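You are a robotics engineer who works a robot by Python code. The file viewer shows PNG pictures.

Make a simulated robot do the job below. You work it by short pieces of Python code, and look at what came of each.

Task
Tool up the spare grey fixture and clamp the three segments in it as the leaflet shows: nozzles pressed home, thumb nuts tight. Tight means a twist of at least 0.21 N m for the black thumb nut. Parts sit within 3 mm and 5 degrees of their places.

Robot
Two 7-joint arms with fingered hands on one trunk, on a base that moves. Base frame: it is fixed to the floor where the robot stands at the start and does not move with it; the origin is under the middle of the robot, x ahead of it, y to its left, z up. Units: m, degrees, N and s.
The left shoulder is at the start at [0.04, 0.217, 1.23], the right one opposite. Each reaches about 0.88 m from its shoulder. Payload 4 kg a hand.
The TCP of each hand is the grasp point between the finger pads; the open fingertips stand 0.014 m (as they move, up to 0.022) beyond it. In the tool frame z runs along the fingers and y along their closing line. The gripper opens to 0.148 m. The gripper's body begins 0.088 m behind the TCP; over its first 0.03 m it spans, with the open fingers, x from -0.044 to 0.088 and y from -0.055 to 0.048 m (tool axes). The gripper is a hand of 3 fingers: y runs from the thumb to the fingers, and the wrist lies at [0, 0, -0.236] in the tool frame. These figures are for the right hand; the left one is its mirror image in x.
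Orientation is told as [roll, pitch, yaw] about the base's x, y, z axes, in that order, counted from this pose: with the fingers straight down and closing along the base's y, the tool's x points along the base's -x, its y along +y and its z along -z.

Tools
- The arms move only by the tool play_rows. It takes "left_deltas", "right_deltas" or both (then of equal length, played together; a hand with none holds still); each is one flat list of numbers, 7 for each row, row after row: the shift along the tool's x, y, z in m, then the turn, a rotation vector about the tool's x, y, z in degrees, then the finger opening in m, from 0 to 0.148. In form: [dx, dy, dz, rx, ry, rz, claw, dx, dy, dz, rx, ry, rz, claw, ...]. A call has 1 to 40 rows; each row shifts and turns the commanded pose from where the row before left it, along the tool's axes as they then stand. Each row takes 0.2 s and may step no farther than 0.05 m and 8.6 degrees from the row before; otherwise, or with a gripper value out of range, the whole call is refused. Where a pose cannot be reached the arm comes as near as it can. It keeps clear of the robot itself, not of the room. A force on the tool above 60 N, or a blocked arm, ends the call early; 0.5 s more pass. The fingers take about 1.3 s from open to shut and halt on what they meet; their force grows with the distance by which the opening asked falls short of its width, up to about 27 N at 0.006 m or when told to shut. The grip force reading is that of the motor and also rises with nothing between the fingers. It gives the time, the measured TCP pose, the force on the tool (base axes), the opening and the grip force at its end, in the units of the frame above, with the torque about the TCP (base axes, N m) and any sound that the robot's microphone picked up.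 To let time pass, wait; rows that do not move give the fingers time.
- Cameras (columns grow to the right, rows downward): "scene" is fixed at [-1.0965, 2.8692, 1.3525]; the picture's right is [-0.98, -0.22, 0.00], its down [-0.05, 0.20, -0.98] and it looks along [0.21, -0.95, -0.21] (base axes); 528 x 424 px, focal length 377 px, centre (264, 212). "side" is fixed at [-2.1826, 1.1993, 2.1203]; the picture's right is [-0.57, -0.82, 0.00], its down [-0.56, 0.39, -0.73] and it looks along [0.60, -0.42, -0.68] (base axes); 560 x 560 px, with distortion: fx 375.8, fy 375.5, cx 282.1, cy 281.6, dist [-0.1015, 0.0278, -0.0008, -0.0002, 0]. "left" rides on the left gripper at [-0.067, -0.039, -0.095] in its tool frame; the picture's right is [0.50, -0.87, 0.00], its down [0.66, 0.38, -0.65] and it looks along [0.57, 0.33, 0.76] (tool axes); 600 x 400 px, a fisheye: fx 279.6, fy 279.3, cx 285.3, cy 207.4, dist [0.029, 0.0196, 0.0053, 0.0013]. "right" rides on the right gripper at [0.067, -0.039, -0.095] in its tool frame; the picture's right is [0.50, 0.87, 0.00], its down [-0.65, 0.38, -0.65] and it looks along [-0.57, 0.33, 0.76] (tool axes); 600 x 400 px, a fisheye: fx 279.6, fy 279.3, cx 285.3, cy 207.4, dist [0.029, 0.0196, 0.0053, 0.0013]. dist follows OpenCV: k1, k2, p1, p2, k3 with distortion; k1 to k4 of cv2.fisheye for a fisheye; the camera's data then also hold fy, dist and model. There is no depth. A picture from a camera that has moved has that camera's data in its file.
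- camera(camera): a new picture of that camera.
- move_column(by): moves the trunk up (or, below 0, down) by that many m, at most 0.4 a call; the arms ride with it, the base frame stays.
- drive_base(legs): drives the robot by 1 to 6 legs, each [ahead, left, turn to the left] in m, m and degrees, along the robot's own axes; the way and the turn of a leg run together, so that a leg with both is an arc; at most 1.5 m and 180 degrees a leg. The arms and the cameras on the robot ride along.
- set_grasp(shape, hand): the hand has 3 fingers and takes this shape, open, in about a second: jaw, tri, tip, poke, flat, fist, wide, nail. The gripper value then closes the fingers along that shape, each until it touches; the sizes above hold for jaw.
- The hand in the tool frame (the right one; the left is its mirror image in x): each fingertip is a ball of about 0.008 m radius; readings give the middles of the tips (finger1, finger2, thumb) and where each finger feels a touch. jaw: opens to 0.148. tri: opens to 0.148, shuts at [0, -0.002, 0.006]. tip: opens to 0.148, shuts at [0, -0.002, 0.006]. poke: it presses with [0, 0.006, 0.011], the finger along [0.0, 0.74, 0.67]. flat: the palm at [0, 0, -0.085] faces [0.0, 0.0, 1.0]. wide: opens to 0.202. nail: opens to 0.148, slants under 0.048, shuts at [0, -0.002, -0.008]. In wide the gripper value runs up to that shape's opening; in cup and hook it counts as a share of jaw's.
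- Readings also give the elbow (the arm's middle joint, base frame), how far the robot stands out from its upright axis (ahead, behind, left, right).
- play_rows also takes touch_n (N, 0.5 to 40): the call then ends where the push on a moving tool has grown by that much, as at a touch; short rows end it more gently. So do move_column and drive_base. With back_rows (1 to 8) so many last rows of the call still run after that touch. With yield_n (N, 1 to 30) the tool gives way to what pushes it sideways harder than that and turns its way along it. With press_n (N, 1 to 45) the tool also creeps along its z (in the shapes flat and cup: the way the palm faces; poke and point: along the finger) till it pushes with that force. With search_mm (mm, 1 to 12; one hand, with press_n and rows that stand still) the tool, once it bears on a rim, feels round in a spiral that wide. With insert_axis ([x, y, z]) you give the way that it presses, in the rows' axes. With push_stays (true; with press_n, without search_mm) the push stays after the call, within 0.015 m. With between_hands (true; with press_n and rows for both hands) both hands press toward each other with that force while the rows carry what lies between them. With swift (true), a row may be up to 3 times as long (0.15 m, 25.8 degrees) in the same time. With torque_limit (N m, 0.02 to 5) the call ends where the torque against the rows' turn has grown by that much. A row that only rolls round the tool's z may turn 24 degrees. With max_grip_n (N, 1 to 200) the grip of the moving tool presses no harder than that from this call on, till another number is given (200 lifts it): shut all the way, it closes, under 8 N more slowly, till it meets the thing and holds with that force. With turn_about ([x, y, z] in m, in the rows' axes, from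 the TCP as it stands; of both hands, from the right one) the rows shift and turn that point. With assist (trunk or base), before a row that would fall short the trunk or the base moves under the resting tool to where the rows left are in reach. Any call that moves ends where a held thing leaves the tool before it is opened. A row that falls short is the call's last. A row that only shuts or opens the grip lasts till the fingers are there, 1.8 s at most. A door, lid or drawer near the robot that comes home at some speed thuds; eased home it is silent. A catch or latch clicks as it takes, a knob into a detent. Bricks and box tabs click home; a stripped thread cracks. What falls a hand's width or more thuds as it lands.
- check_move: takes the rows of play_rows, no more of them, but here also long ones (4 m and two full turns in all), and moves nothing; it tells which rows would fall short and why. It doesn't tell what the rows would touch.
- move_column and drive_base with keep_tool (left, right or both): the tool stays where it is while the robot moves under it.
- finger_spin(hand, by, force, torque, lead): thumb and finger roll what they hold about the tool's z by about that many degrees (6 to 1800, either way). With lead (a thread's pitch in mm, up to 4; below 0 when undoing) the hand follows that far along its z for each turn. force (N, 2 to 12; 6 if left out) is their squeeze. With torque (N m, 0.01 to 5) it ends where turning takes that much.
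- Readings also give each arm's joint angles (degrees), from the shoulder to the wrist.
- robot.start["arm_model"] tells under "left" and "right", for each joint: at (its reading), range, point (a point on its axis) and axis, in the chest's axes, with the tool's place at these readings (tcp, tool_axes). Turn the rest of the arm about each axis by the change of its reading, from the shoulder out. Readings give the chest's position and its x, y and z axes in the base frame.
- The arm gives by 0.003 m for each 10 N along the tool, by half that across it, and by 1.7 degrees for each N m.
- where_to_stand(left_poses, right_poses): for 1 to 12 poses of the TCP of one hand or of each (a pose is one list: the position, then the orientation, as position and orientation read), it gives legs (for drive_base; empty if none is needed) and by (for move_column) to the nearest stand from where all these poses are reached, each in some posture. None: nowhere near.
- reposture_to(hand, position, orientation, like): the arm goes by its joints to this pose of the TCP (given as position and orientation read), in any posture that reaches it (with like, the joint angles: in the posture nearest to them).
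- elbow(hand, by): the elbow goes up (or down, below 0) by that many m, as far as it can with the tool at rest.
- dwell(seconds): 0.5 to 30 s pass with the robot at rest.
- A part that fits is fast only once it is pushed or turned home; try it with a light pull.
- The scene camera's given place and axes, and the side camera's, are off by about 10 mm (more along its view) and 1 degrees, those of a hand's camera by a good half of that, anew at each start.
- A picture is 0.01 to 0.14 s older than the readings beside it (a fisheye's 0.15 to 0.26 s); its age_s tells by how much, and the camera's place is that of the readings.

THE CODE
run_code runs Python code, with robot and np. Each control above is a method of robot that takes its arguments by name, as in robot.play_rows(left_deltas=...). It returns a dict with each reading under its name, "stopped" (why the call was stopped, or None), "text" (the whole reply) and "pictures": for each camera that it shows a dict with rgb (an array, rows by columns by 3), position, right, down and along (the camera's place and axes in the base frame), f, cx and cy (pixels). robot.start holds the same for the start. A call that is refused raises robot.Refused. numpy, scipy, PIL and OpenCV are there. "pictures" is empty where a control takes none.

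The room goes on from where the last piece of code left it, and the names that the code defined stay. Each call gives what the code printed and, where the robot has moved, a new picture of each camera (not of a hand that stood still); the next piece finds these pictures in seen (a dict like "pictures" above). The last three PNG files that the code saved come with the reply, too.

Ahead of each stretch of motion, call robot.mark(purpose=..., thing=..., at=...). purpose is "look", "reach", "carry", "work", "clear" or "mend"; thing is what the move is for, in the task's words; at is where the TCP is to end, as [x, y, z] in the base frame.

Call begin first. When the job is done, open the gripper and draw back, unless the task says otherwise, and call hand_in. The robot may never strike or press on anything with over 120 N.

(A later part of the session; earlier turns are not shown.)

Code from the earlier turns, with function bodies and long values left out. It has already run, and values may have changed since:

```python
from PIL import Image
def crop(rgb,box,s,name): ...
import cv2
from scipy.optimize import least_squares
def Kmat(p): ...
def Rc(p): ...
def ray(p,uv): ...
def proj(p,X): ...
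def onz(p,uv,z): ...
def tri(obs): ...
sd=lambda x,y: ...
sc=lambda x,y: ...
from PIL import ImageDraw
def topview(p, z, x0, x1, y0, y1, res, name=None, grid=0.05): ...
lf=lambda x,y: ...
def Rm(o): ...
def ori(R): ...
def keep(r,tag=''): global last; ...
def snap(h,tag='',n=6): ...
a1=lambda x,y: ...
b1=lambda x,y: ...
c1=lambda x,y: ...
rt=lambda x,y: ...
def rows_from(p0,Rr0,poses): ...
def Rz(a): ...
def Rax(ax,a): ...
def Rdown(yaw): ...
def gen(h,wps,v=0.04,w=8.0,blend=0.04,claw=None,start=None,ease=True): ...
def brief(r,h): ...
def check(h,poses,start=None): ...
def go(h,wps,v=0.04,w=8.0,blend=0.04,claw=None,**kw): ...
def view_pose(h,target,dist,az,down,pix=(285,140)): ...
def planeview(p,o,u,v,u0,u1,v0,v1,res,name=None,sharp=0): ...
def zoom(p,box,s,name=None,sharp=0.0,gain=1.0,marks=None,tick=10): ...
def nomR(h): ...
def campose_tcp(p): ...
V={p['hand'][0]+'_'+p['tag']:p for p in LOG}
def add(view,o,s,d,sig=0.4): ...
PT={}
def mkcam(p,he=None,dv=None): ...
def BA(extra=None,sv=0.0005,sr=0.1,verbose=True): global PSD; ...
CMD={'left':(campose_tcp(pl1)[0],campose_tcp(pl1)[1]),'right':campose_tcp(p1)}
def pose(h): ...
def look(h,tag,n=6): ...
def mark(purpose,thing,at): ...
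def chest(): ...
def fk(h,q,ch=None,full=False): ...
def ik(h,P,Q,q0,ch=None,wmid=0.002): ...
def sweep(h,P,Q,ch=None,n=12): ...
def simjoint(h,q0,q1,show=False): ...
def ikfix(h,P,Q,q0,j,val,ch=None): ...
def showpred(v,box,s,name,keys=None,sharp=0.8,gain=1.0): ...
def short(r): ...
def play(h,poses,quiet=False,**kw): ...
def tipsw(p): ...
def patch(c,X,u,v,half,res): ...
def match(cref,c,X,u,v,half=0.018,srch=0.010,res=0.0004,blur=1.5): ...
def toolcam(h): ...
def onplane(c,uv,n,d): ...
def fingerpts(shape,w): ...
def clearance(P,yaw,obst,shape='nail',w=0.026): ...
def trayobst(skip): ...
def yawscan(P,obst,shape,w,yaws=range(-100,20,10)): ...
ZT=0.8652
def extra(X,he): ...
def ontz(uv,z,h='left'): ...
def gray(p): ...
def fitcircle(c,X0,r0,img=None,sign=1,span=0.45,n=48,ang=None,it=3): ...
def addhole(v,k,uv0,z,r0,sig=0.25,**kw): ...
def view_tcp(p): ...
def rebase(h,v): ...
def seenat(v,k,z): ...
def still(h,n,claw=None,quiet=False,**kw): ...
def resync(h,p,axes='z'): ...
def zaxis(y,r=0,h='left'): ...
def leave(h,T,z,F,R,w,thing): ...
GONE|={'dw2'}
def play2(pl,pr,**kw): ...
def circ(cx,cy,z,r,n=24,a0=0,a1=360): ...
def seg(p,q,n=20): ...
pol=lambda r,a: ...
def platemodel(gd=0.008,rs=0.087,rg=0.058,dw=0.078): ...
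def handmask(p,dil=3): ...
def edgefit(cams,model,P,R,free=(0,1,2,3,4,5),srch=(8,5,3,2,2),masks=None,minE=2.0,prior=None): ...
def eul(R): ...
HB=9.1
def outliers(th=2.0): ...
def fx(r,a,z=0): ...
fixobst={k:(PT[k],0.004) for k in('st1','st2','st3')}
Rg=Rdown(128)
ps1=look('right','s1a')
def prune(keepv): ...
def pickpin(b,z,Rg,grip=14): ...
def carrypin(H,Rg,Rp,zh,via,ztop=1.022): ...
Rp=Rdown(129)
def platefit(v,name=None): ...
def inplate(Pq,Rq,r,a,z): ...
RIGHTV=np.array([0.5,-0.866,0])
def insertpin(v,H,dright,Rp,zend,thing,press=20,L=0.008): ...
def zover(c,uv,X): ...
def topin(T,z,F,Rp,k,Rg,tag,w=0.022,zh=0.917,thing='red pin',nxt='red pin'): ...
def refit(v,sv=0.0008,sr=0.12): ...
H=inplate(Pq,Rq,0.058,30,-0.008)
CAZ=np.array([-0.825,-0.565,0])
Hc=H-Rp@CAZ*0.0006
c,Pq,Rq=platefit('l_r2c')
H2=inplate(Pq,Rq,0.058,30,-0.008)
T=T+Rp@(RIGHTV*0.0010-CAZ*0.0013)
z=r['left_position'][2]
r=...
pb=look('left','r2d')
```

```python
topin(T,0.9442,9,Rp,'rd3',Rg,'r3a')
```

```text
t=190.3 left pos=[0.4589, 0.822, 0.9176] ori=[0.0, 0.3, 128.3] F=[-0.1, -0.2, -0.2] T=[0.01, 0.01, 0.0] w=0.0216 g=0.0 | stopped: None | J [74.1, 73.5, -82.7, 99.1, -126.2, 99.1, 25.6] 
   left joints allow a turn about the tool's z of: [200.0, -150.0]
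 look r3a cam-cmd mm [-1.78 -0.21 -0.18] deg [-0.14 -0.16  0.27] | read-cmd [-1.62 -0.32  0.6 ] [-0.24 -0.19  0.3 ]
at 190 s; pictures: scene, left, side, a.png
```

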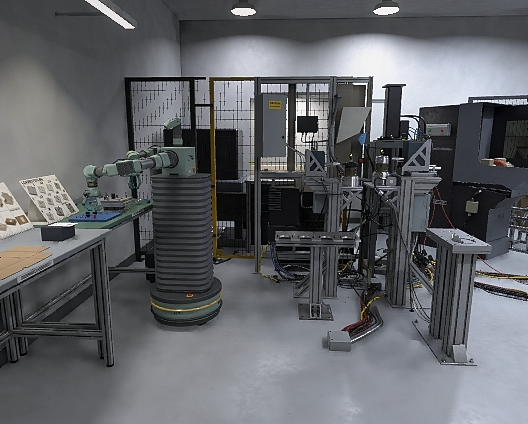

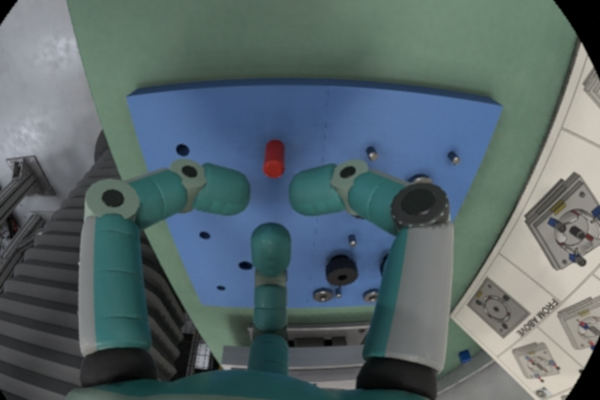

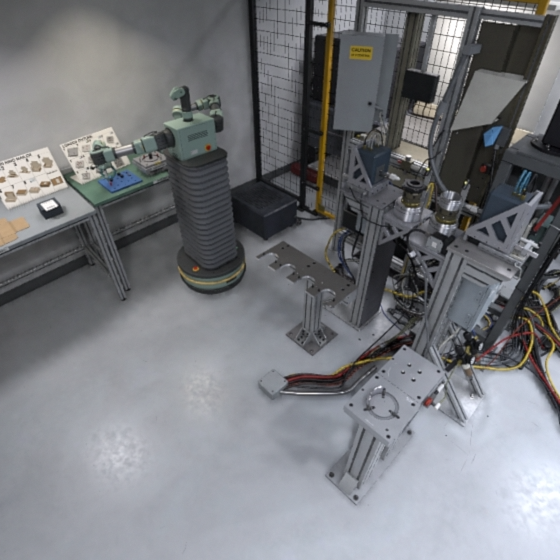

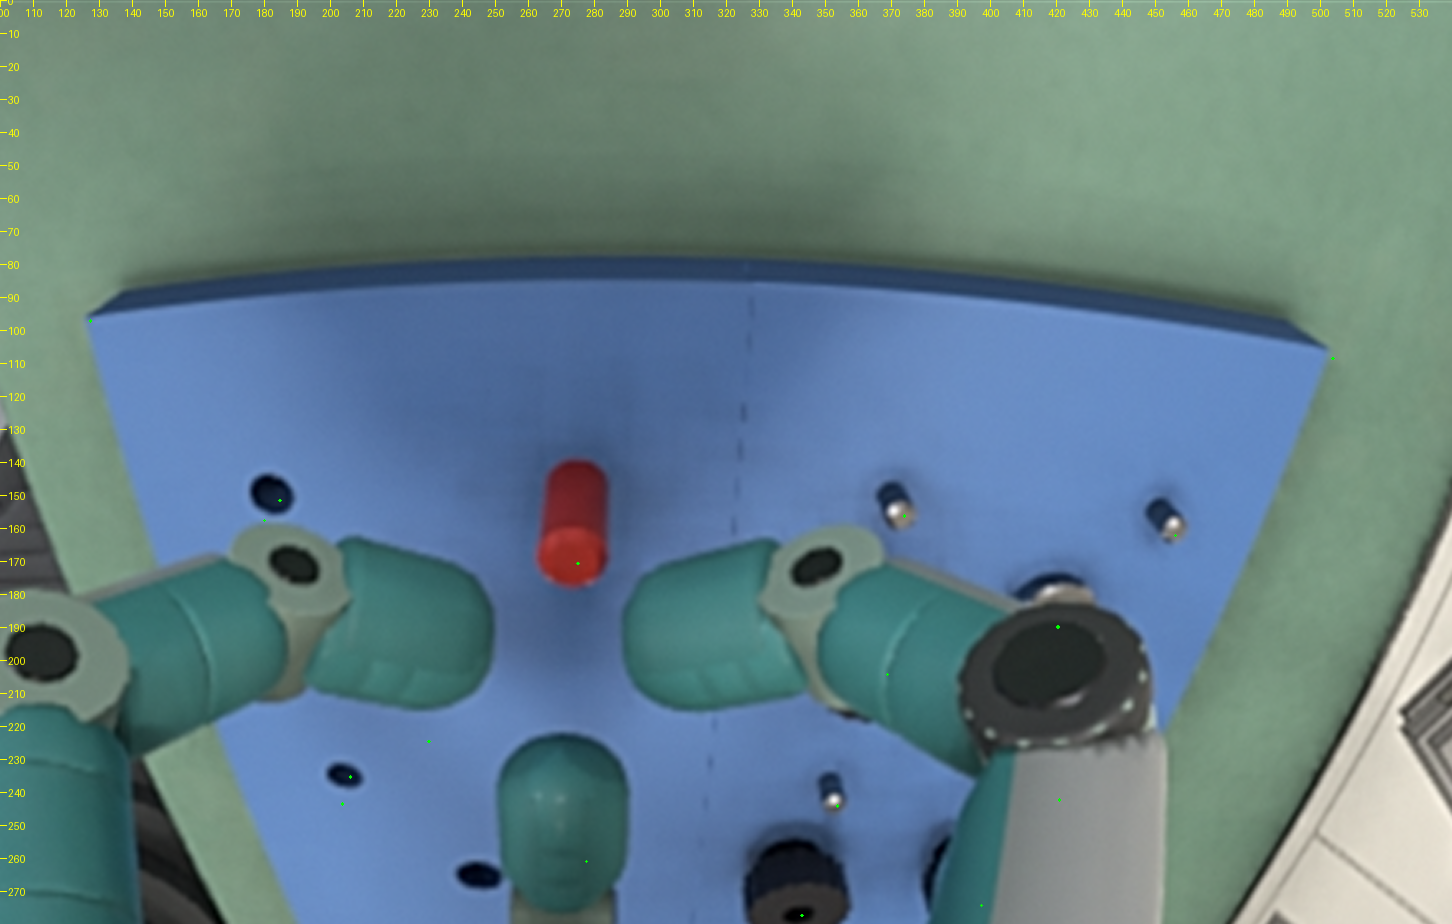

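```python
add('l_r3a',(100,0),3.3,dict(rd3=(572,560),pg6=(901,516),pg3=(1173,529),pg4=(833,803),tNL=(86,316),tFL=(1329,350),nu1=(797,914)),0.45)
c=mkcam(V['l_r3a'])
for k in('th2','th3'): addhole('l_r3a',k,proj(c,PT[k])-[2,1],ZT,0.0045)
refit('l_r3a')
c=rebase('left','l_r3a'); b=seenat('l_r3a','rd3',0.8903); print(b,PT['rd3'],c['T'])
pickpin(b,0.8825,Rg); GONE.add('rd3')
H=PT['gB'].copy()
mark('carry','red pin',(H[0],H[1],0.945))
carrypin(H,Rg,Rp,0.974,(0.47,0.66))
pb=look('left','r3b')
c,Pq,Rq=platefit('l_r3b','a.png'); H=inplate(Pq,Rq,0.058,150,-0.008); print(H,c['T'])
zoom(pb,(230,130,320,230),10,'b.png',0.5,gain=1.8,marks=proj(c,circ(H[0],H[1],H[2],0.0051,12)[0]))
```

```text
l_r3a th2 [204.27 234.97] d=8.6 mm e=0.07 moved 0.5 px
l_r3a th3 [182.21 149.81] d=8.8 mm e=0.05 moved 1.1 px
refit l_r3a [ 1.3 -1.1 -0.2] [ 0.08 -0.09  0.05] rms 0.81 worst pg6 1.7
[0.4607 0.822  0.8903] [0.4605 0.8223 0.8902] [0.4601 0.821  0.9171]
t=192.9 left pos=[0.4608, 0.8226, 0.8827] ori=[0.0, 0.3, 128.3] F=[-0.3, -0.1, 0.5] T=[0.01, 0.01, 0.04] w=0.0080 g=9.8 | stopped: None | J [69.6, 72.4, -82.9, 97.1, -125.7, 93.4, 27.5] 
   left_mean force: [0.07, -0.15, 0.29] 
   left_touch: [[-0.006, 0.0028, -0.0081], [0.0051, 0.0029, -0.0077], [0.0001, -0.0063, -0.0095]] 
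   left joints allow a turn about the tool's z of: [200.0, -150.0]
t=197.3 left pos=[0.5028, 0.496, 0.9744] ori=[0.2, 0.3, 129.3] F=[-1.0, -1.0, -0.2] T=[0.01, 0.02, -0.03] w=0.0080 g=9.5 | stopped: None | J [79.4, 35.7, -78.2, 116.8, -137.4, 121.9, 69.1] 
   left_touch: [[-0.0055, 0.0028, -0.0084], [0.005, 0.0027, -0.0081], [-0.0004, -0.0053, -0.0086]] 
   left joints allow a turn about the tool's z of: [260.0, -120.0]
 look r3b cam-cmd mm [0.72 2.5  1.33] deg [-0.4  -0.02  0.27] | read-cmd [0.18 1.31 0.4 ] [-0.36 -0.03  0.3 ]
plate [0.5564 0.4739 0.9353] [0. 0. 9.] (125, 168, 0.28) off [-0.41 -0.1   0.02]
[0.5022 0.4947 0.9273] [0.5029 0.4958 0.9745]
at 197 s; pictures: scene, left, side, a.png, b.png
```

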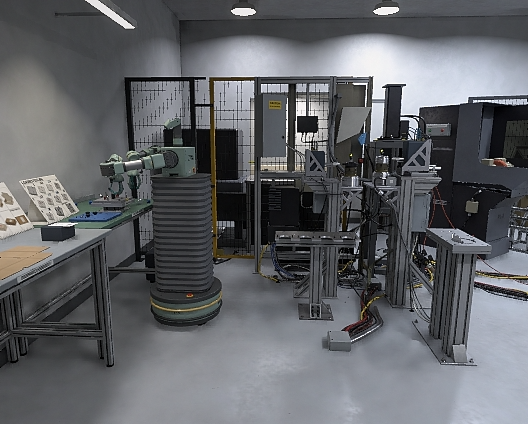

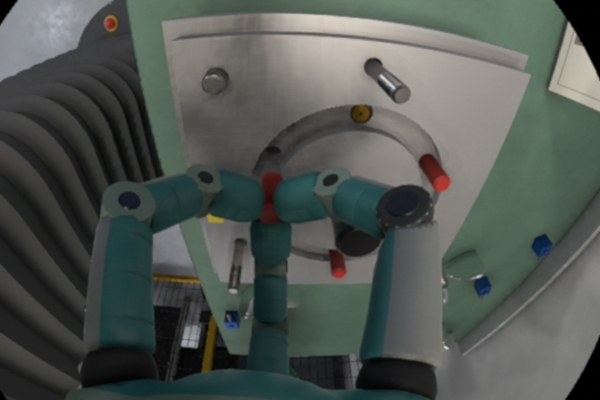

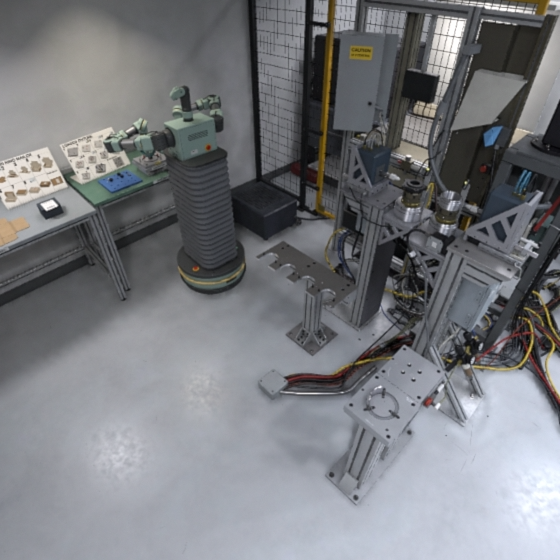

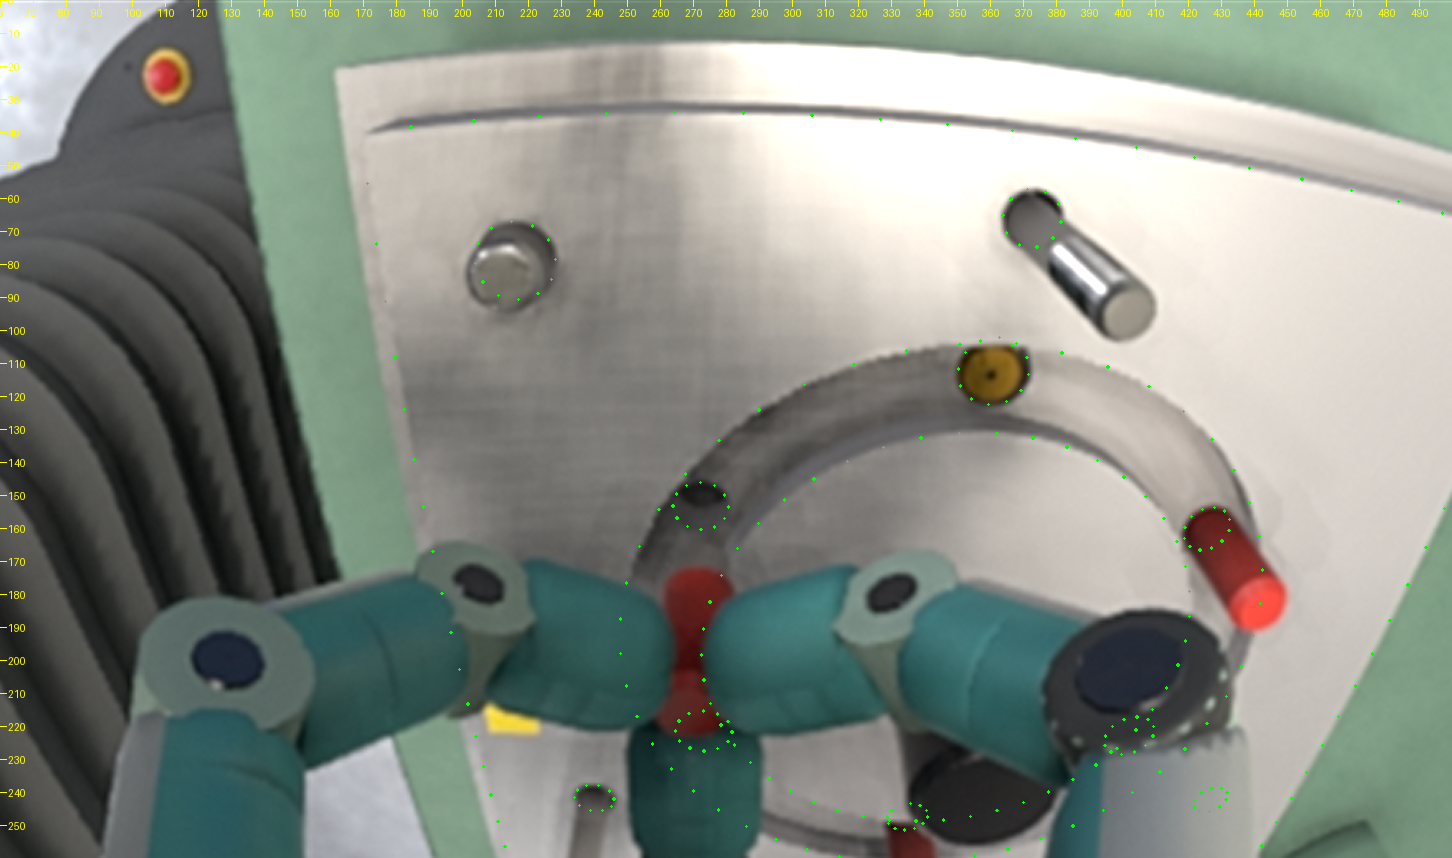

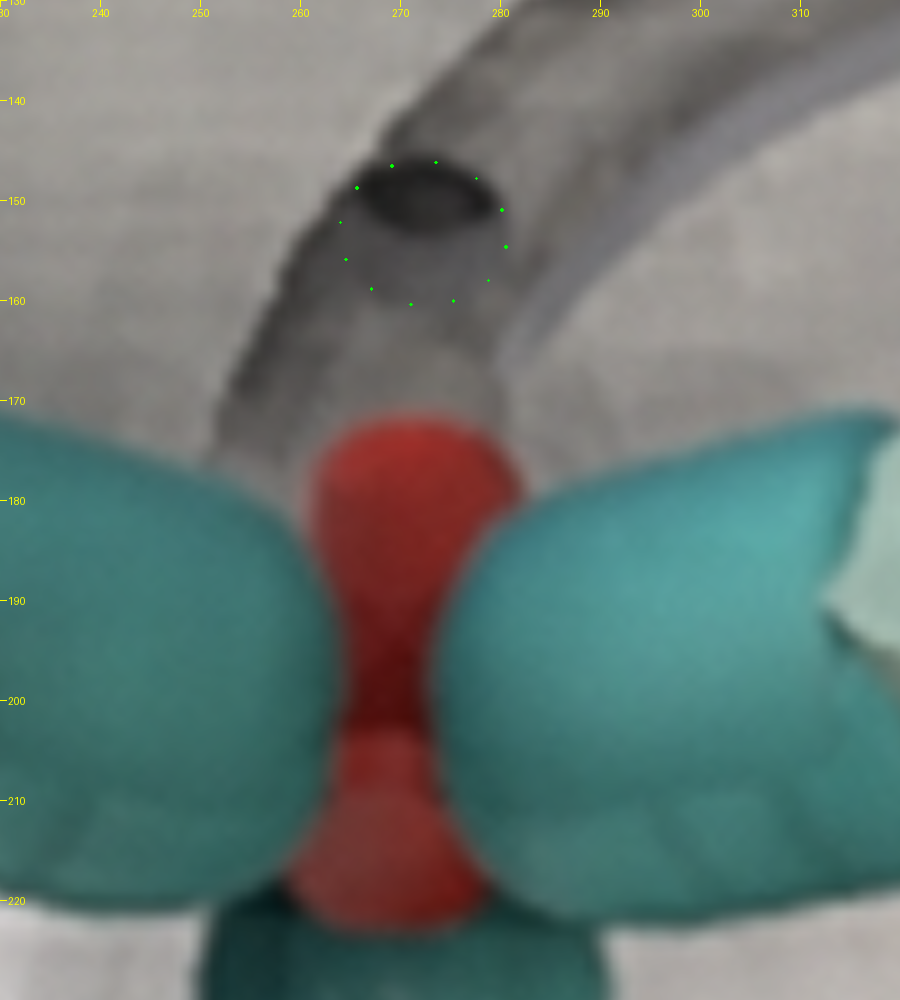

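```python
T,r=insertpin('l_r3b',H,-0.0002,Rp,H[2]+0.018,'red pin',press=10)
pb=look('left','r3c'); zoom(pb,(210,120,330,240),9,'a.png',0.5,gain=1.8)
```

```text
t=200.2 left pos=[0.5022, 0.4952, 0.945] ori=[0.2, 0.3, 129.3] F=[-0.6, -1.1, 1.8] T=[-0.02, 0.02, 0.0] w=0.0084 g=9.7 | stopped: None | J [75.9, 35.7, -79.5, 116.4, -139.8, 119.1, 70.1] 
   left_touch: [[-0.0049, 0.0022, -0.0084], [0.0044, 0.0034, -0.0073], [0.0, -0.0051, -0.0098]] 
   left joints allow a turn about the tool's z of: [260.0, -120.0]
depth 0.008316464058045092
t=202.2 left pos=[0.503, 0.4956, 0.944] ori=[-0.2, 0.2, 129.3] F=[0.0, 0.1, 9.2] T=[-0.04, 0.03, 0.01] w=0.0084 g=22.6 | stopped: None | J [76.1, 35.4, -79.9, 116.3, -140.2, 119.2, 70.2] 
   left_mean force: [0.38, -0.53, 8.5] 
   left_touch: [[-0.0049, 0.0029, -0.0049], [0.0057, 0.0027, -0.0041], [0.0001, -0.0061, -0.0048]] 
   left joints allow a turn about the tool's z of: [260.0, -120.0]
 look r3c cam-cmd mm [0.32 0.22 2.02] deg [ 0.01 -0.16  0.33] | read-cmd [0.96 0.95 0.  ] [-0.03 -0.28  0.3 ]
at 202 s; pictures: scene, left, side, a.png
```

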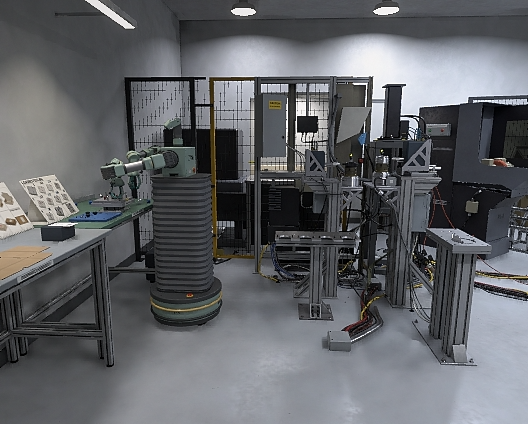

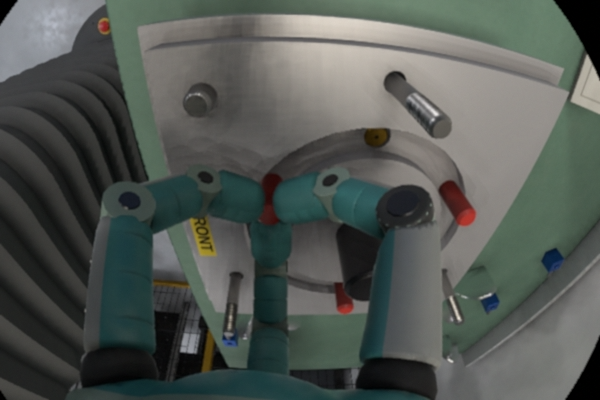

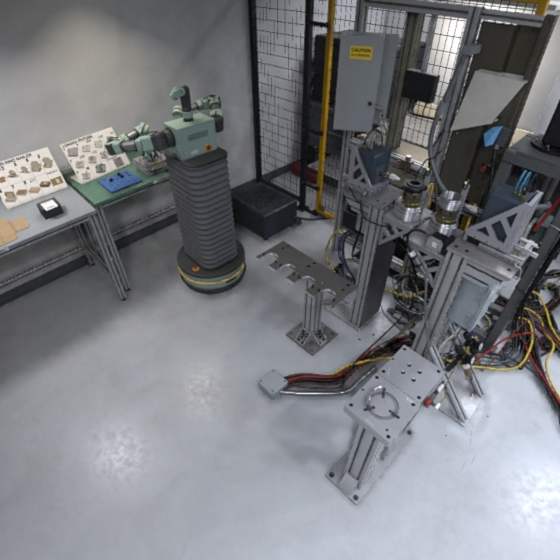

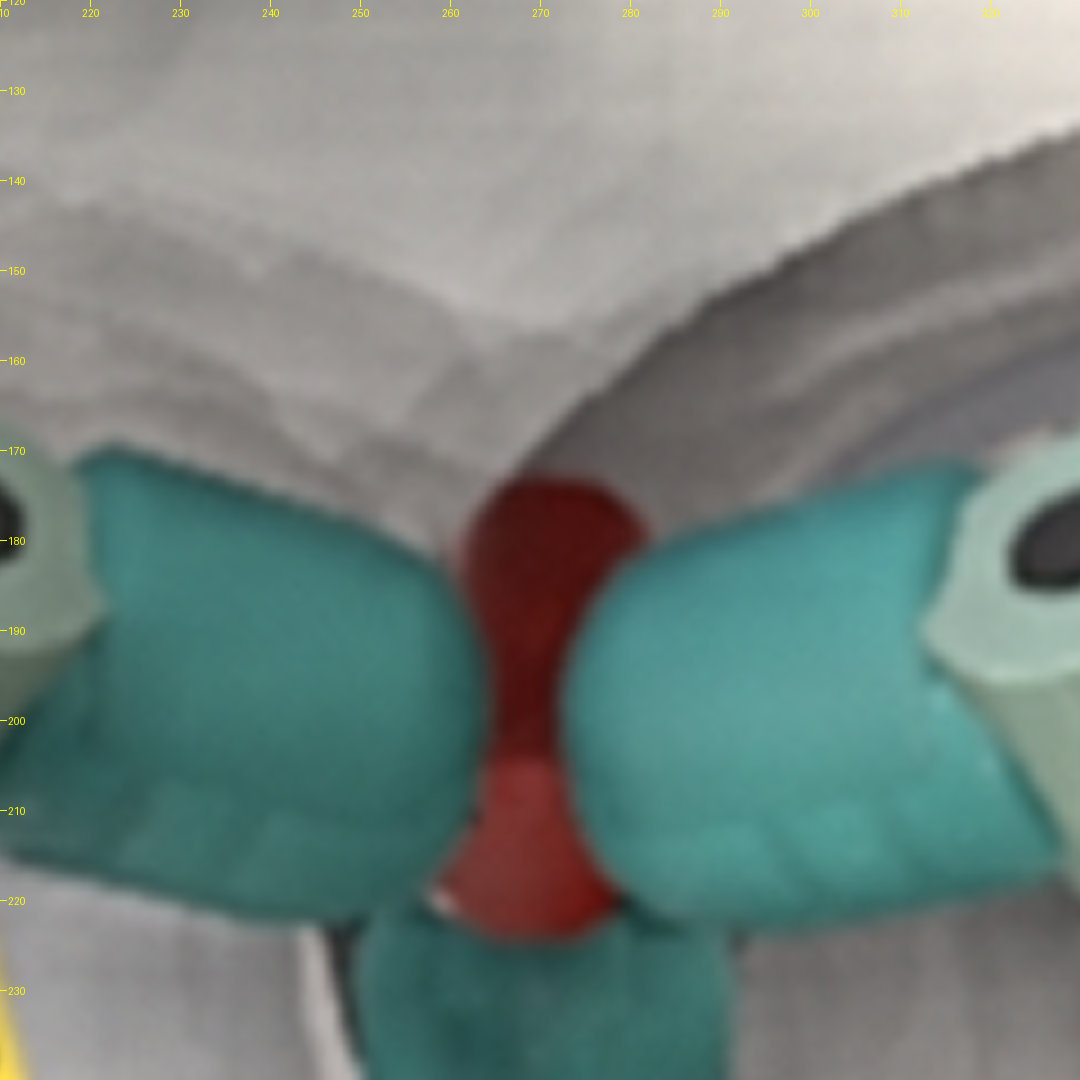

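```python
TL=T.copy()
def around(v,X,half,s,gain=1.4,marks=None,sharp=0.8):
    c=mkcam(V[v]); uv=proj(c,X); x0=int(round(uv[0]-half)); y0=int(round(uv[1]-half))
    im=zoom(V[v],(x0,y0,x0+2*half,y0+2*half),s,None,sharp,gain,marks=None if marks is None else proj(c,marks)); ImageDraw.Draw(im).text((30,30),v,fill=(255,255,255)); return im,(x0,y0)
def sheet(ims,n,name):
    w=max(i.width for i in ims); h=max(i.height for i in ims); W=Image.new('RGB',(w*n,h*((len(ims)+n-1)//n)))
    for i,im in enumerate(ims): W.paste(im,((i%n)*w,(i//n)*h))
    W.save(name)
X=np.array([0.55,0.245,0.868]); out=[]
for v in('r_s1a','r_k1','r_k2','r_park'):
    im,o=around(v,X,70,5.2); out.append(im); print(v,o)
sheet(out,2,'a.png'); out=[]
for v in('r_stand1','l_h2a','l_d2b','l_r1b'):
    im,o=around(v,X,56,6.5); out.append(im); print(v,o)
sheet(out,2,'b.png')
```

```text
r_s1a (230, 72)
r_k1 (437, 104)
r_k2 (482, 157)
r_park (259, 29)
r_stand1 (93, -5)
l_h2a (482, 14)
l_d2b (412, 115)
l_r1b (184, 195)
at 202 s; pictures: a.png, b.png
```

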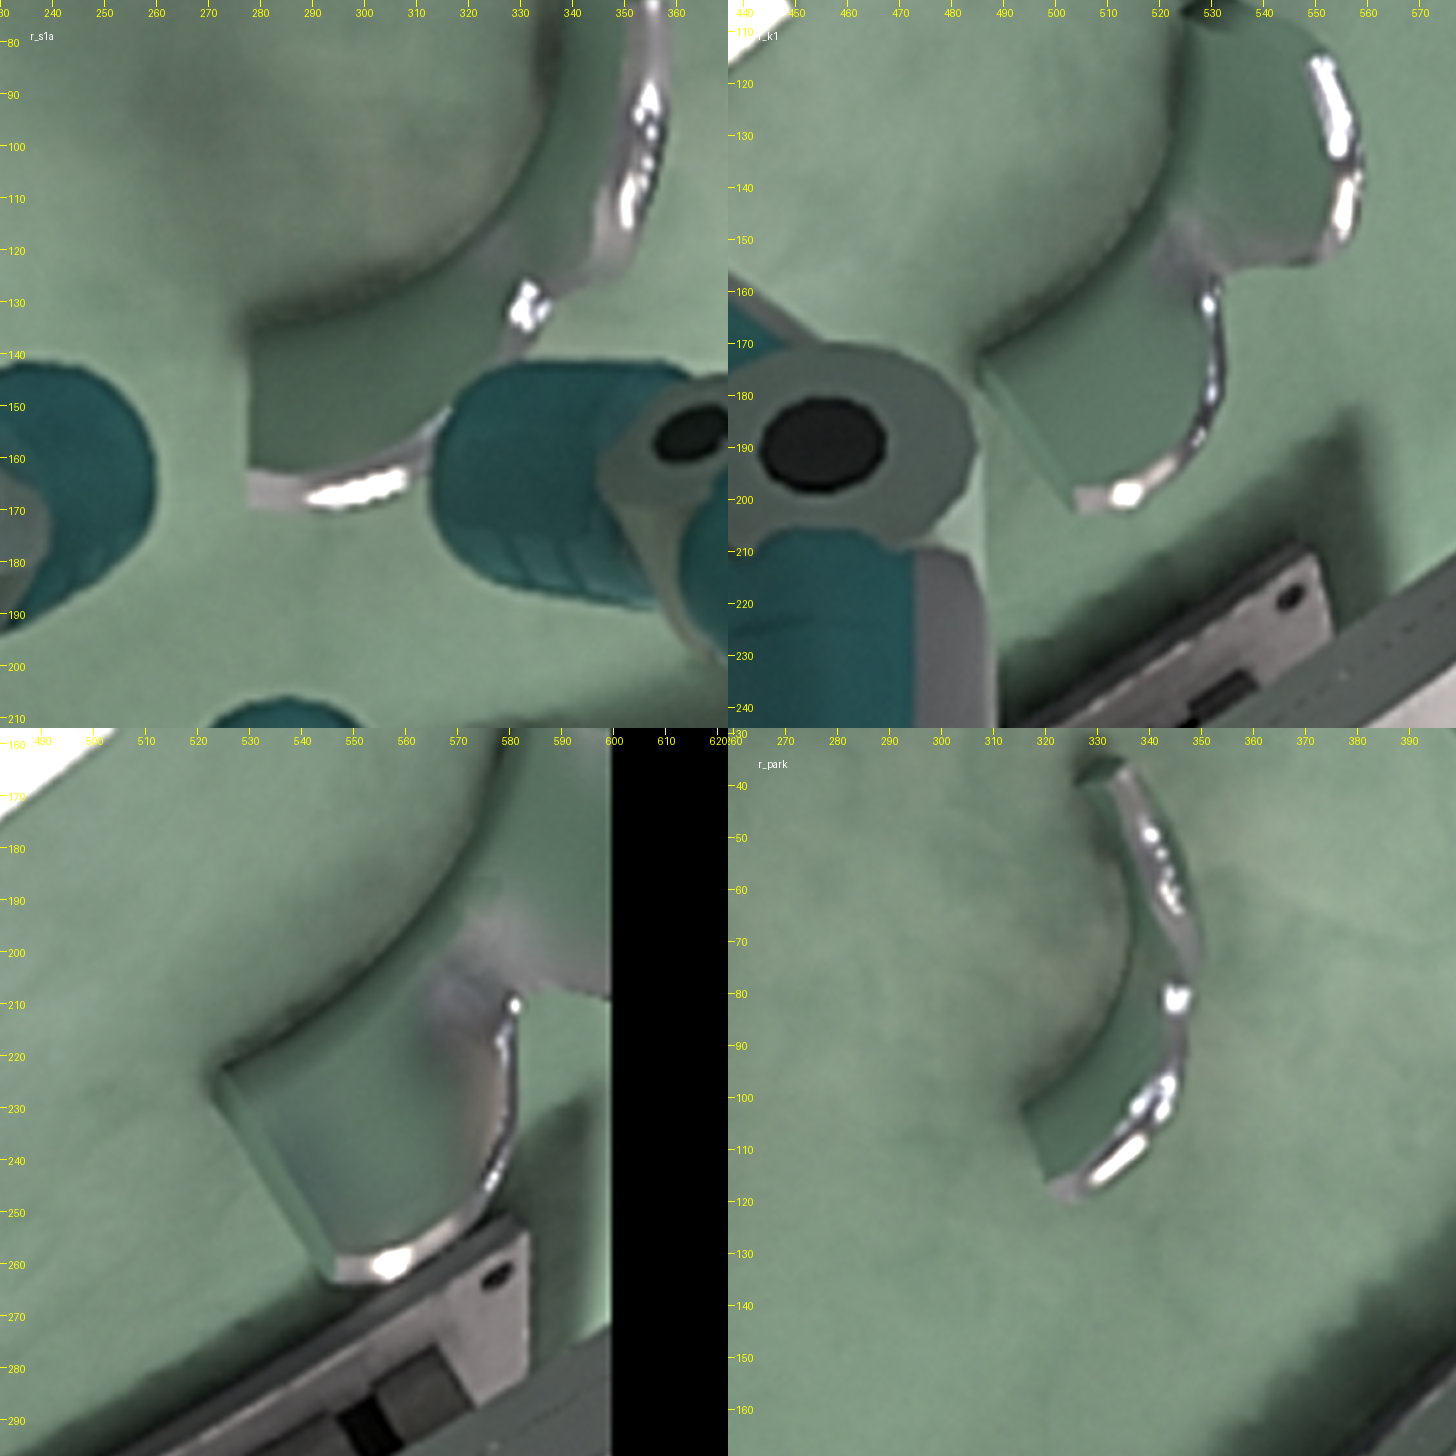

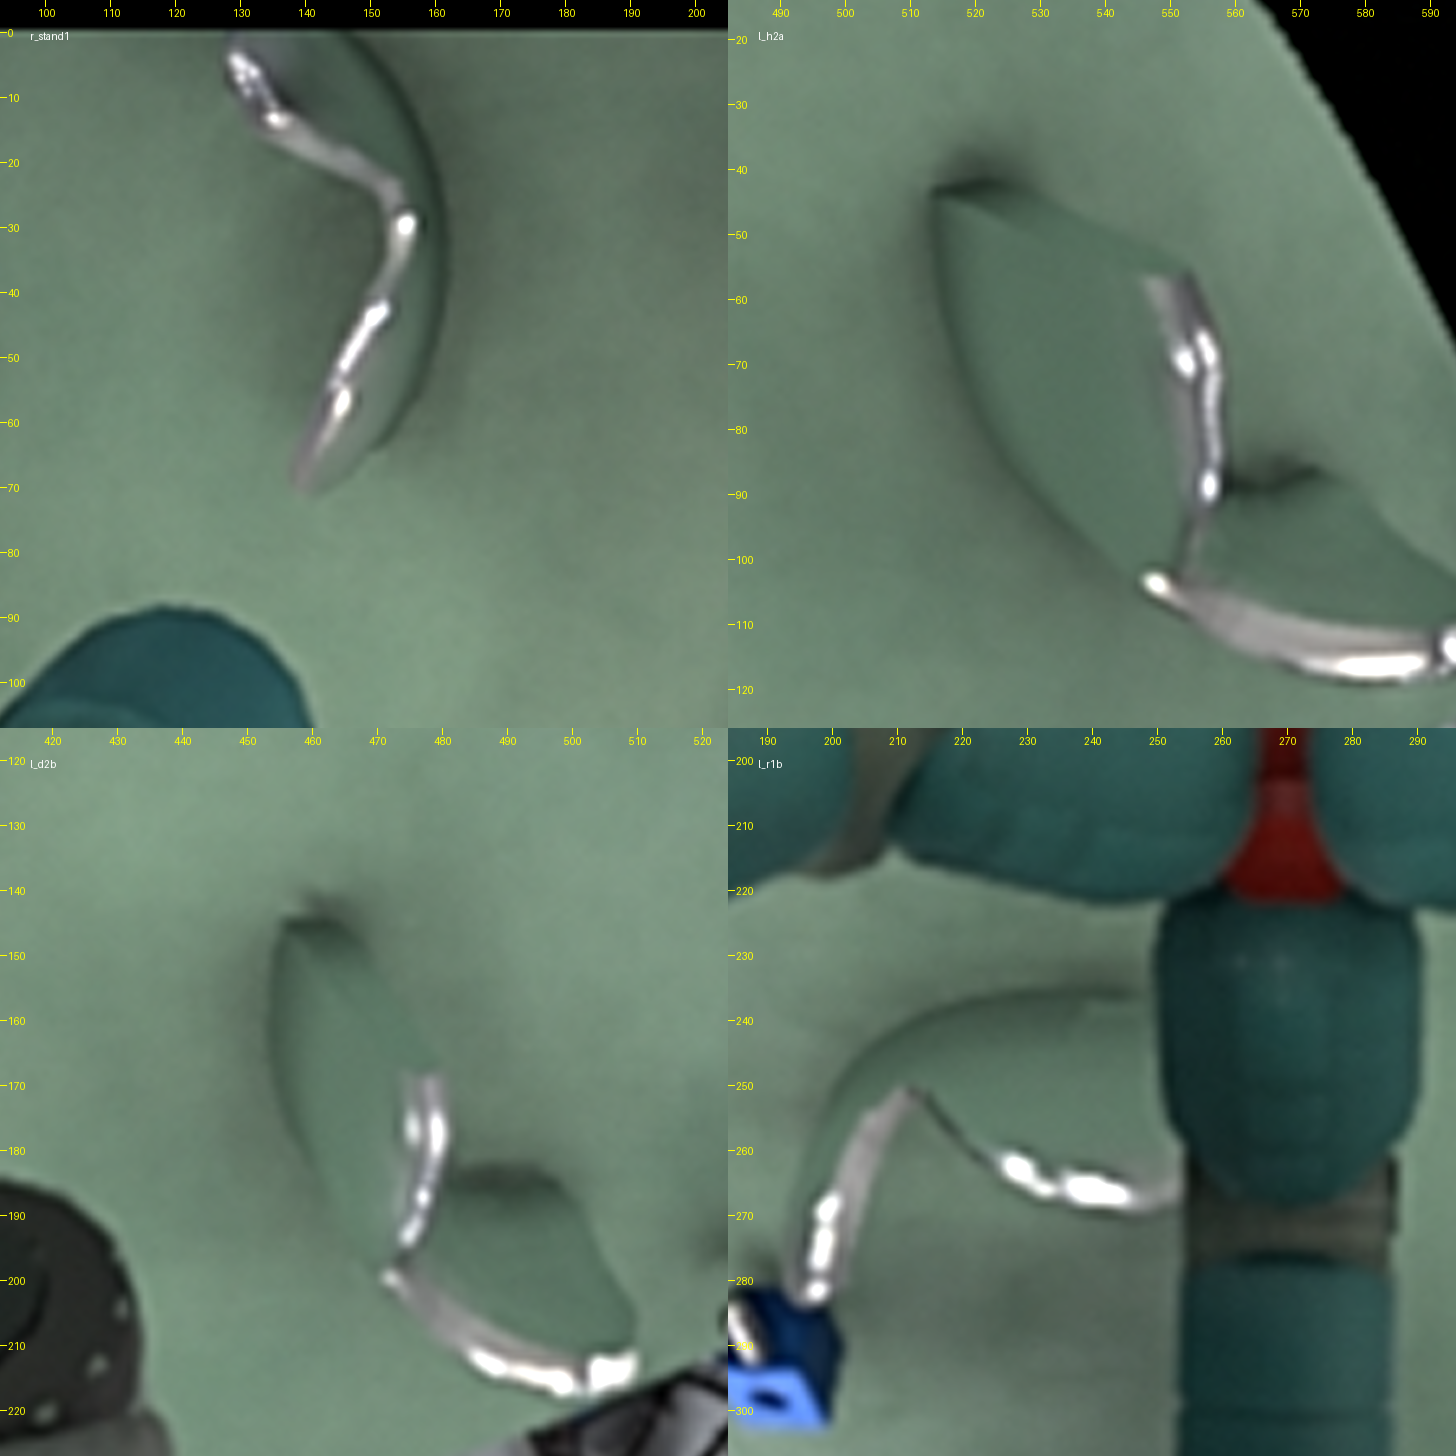

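```python
ZTAB=0.8497
cs={v:mkcam(V[v]) for v in('r_s1a','r_k1','r_k2','r_park','r_stand1','l_h2a','l_d2b','l_r1b')}
print('far bottom inner',tri([(cs['r_s1a'],(278,134.5)),(cs['r_k1'],(485.5,172)),(cs['r_k2'],(524,222.5)),(cs['r_park'],(315.7,102))]))
print('far top',tri([(cs['r_s1a'],(277.7,165.5)),(cs['r_k1'],(504.3,200)),(cs['r_k2'],(546.3,261)),(cs['r_park'],(321.3,117.8)),(cs['l_h2a'],(549.5,56)),(cs['l_d2b'],(476.5,168))]))
print('notch',tri([(cs['r_s1a'],(332,131)),(cs['r_k1'],(530,158.5)),(cs['r_k2'],(581,208.5)),(cs['r_park'],(345.5,80.5)),(cs['r_stand1'],(155,27)),(cs['l_h2a'],(549,104)),(cs['l_r1b'],(211.5,251.5))]))
print('near top',tri([(cs['r_s1a'],(354,70.8)),(cs['r_park'],(334.7,36.3)),(cs['l_d2b'],(510,212))]))
B=np.r_[onz(cs['r_s1a'],[(278,134.5),(300,129),(320,118.5),(333,101),(337.5,80),(336.7,66.3)],ZTAB),onz(cs['r_k1'],[(485.5,172),(505,160),(519,143),(524.5,120),(524,106)],ZTAB)]
Bo=np.r_[onz(cs['l_h2a'],[(513.3,43.5),(516,65),(524,84),(538,97)],ZTAB),onz(cs['r_stand1'],[(146,1),(157,15),(161.5,34),(158,54),(151,64)],ZTAB),onz(cs['r_s1a'],[(348,64.5)],ZTAB)[None]]
s=least_squares(lambda x:np.r_[np.linalg.norm(B[:,:2]-x[:2],axis=1)-x[2],np.linalg.norm(Bo[:,:2]-x[:2],axis=1)-x[3]],[0.58,0.2,0.054,0.062]); print(s.x,np.round(s.fun*1000,1))
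sc1=s.x[:2]; ang=lambda X:np.degrees(np.arctan2(X[...,1]-sc1[1],X[...,0]-sc1[0]))%360
print(ang(B),ang(Bo))
def unroll(c,cen,r,a0,a1,z0,h,res=0.00012):
    A=np.radians(np.arange(a0,a1,np.degrees(res/0.058))); Z=np.arange(z0+h,z0-0.005,-res); ZZ,AA=np.meshgrid(Z,A,indexing='ij')
    uv=proj(c,np.c_[cen[0]+r*np.cos(AA.ravel()),cen[1]+r*np.sin(AA.ravel()),ZZ.ravel()]).reshape(*AA.shape,2).astype(np.float32)
    im=Image.fromarray(np.clip(cv2.remap(c['f32'],uv[...,0],uv[...,1],cv2.INTER_CUBIC)*1.4,0,255).astype(np.uint8)); d=ImageDraw.Draw(im)
    for z in np.arange(0,h,0.005):
        y=(h-z)/res; d.text((2,y-5),'%d'%round(z*1000),fill=(255,255,0))
        for a in np.arange(np.ceil(a0/10)*10,a1,10):
            x=np.radians(a-a0)*0.058/res; d.ellipse([x-1,y-1,x+1,y+1],fill=(255,255,0))
            if z==0: d.text((x-8,y+5),'%d'%a,fill=(255,255,0))
    return im
a0=ang(B).min()-12; a1=ang(B).max()+12
sheet([unroll(cs[v],sc1,0.0555,a0,a1,ZTAB,0.05) for v in('r_k1','r_k2','r_s1a')],1,'a.png')
```

```text
far bottom inner (array([0.5691, 0.2425, 0.8501]), [1.0, 0.8, 1.1, 0.5])
far top (array([0.5708, 0.2507, 0.8903]), [0.5, 1.0, 1.2, 1.0, 0.8, 0.7])
notch (array([0.5184, 0.2391, 0.8707]), [2.2, 1.5, 1.2, 0.8, 1.8, 2.3, 1.5])
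near top (array([0.4943, 0.1885, 0.8833]), [3.5, 0.6, 2.5])
[0.5569 0.1919 0.0525 0.0608] [-1.4 -2.6 -0.7 -0.3 -0.6 -0.2  0.8  1.7  2.8 -0.1  0.5  0.5  0.1  0.1  0.4 -1.5 -0.9 -0.6  0.5  0.2  1.3]
[ 76.0966 100.3534 124.133  146.7097 168.556  182.011   77.6571 107.2976 133.6875 163.9068 182.6721] [ 76.4338  94.4954 114.9654 138.3439 170.6972 146.2639 120.0786  92.108   74.2166 181.4425]
at 202 s; pictures: a.png
```

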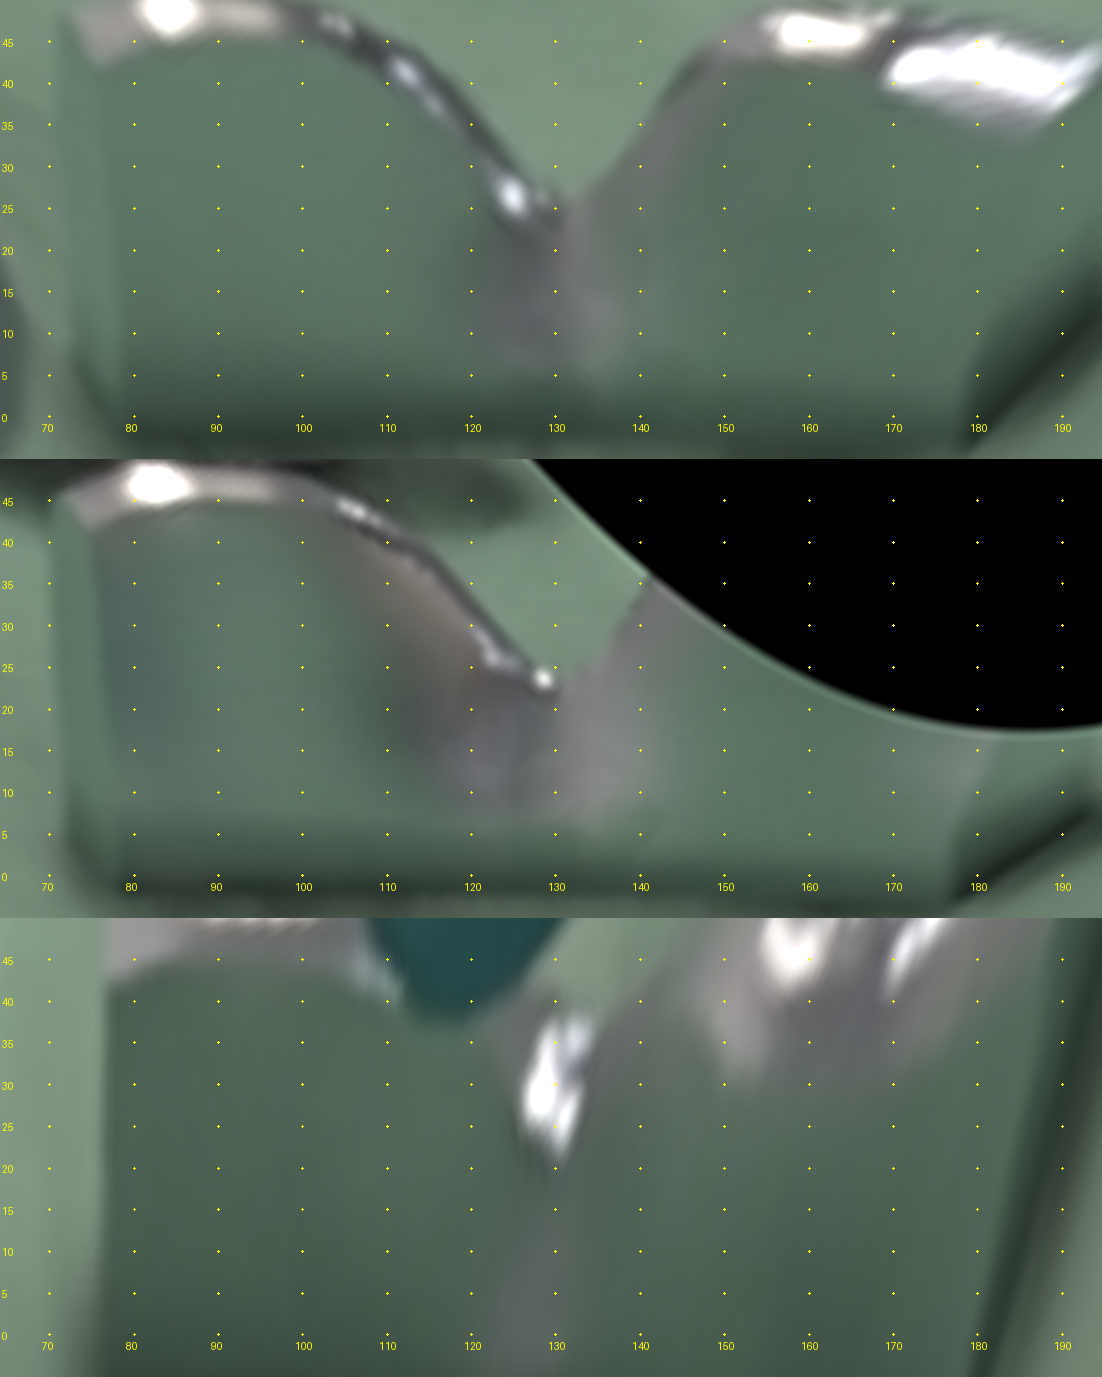

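```python
tr=toolcam('right'); e=np.array([0.866,0.5,0]); n=np.array([0.5,-0.866,0])
for nm,uv,off in(('w29 j1',(363.5,155.3),0.007),('w29 j2',(424.5,193),0.009),('k3 j1',(347.7,164.2),0.007),('k3 j2',(409,198),0.009),('w60 j1',(396.8,145),0.007),('w60 j2',(455.2,189.6),0.009)):
    X=onplane(tr,uv,n,off); print(nm,np.round([X@e,X[2]],4))
planeview({**tr,'rgb':ps1['rgb'],'f32':ps1['f32']},np.zeros(3),-e,np.array([0,0,-1.]),-0.10,0.02,-0.03,0.11,0.00015,'a.png')
def jawpts(rt,rth=None):
    out=[]
    for (a,b),r_ in zip(((-0.866,0.5),(0.866,0.5),(0,-1)),(rt,rt,rt if rth is None else rth)):
        prof=[(r_,0.006),(0.0335+(r_-0.0225)*0.85,-0.008),(0.0535+(r_-0.0225)*0.42,-0.040),(0.038,-0.088)]
        pr=np.concatenate([np.linspace(prof[i],prof[i+1],10) for i in range(3)]); out.append(np.c_[pr[:,0]*a,pr[:,0]*b,pr[:,1]])
    return np.concatenate(out)
def clr(X,obst,rad=0.009):
    res={}
    for k,(c,r_) in obst.items():
        dr=np.maximum(np.hypot(X[:,0]-c[0],X[:,1]-c[1])-r_,0); dz=np.maximum(X[:,2]-c[2],0); res[k]=np.hypot(dr,dz).min()-rad
    return res
ob=dict(fixobst); 
for k,a in(('pA',30),('pB',150),('pC',270)): ob[k]=(fx(0.058,a,0.018),0.0058)
for off in(0,25,30,33,36,40):
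    for hz in((0.018,) if off==0 else (0.030,0.034)):
        P=fx(0.0605,90+off,-0.008+hz+0.006); R=Rdown(90+off+HB-90)
        print(off,hz,[{k:int(round(v*1000)) for k,v in clr(P+jawpts(rt)@R.T,ob).items() if v<0.012} for rt in(0.0145,0.020)])
```

```text
w29 j1 [ 0.0398 -0.0083]
w29 j2 [ 0.0521 -0.0415]
k3 j1 [ 0.0328 -0.0096]
k3 j2 [ 0.0474 -0.041 ]
w60 j1 [ 0.053  -0.0109]
w60 j2 [ 0.0603 -0.0449]
0 0.018 [{'st1': 10, 'kn': -1}, {'st1': 11, 'kn': -3}]
25 0.03 [{'st1': -4, 'kn': 6}, {'st1': -8, 'kn': 3}]
25 0.034 [{'st1': -2, 'kn': 9}, {'st1': -6, 'kn': 5}]
30 0.03 [{'st1': 1, 'kn': 6, 'pB': 10}, {'st1': -1, 'kn': 3, 'pB': 9}]
30 0.034 [{'st1': 3, 'kn': 9, 'pB': 11}, {'st1': 0, 'kn': 5, 'pB': 10}]
33 0.03 [{'st1': 5, 'kn': 6, 'pB': 7}, {'st1': 3, 'kn': 3, 'pB': 7}]
33 0.034 [{'st1': 7, 'kn': 9, 'pB': 8}, {'st1': 5, 'kn': 5, 'pB': 8}]
36 0.03 [{'st1': 9, 'kn': 6, 'pB': 4}, {'st1': 7, 'kn': 3, 'pB': 4}]
36 0.034 [{'st1': 11, 'kn': 9, 'pB': 6}, {'st1': 9, 'kn': 5, 'pB': 6}]
40 0.03 [{'kn': 6, 'pB': 1}, {'kn': 3, 'pB': 2}]
40 0.034 [{'kn': 9, 'pB': 3}, {'kn': 5, 'pB': 4}]
at 202 s; pictures: a.png
```

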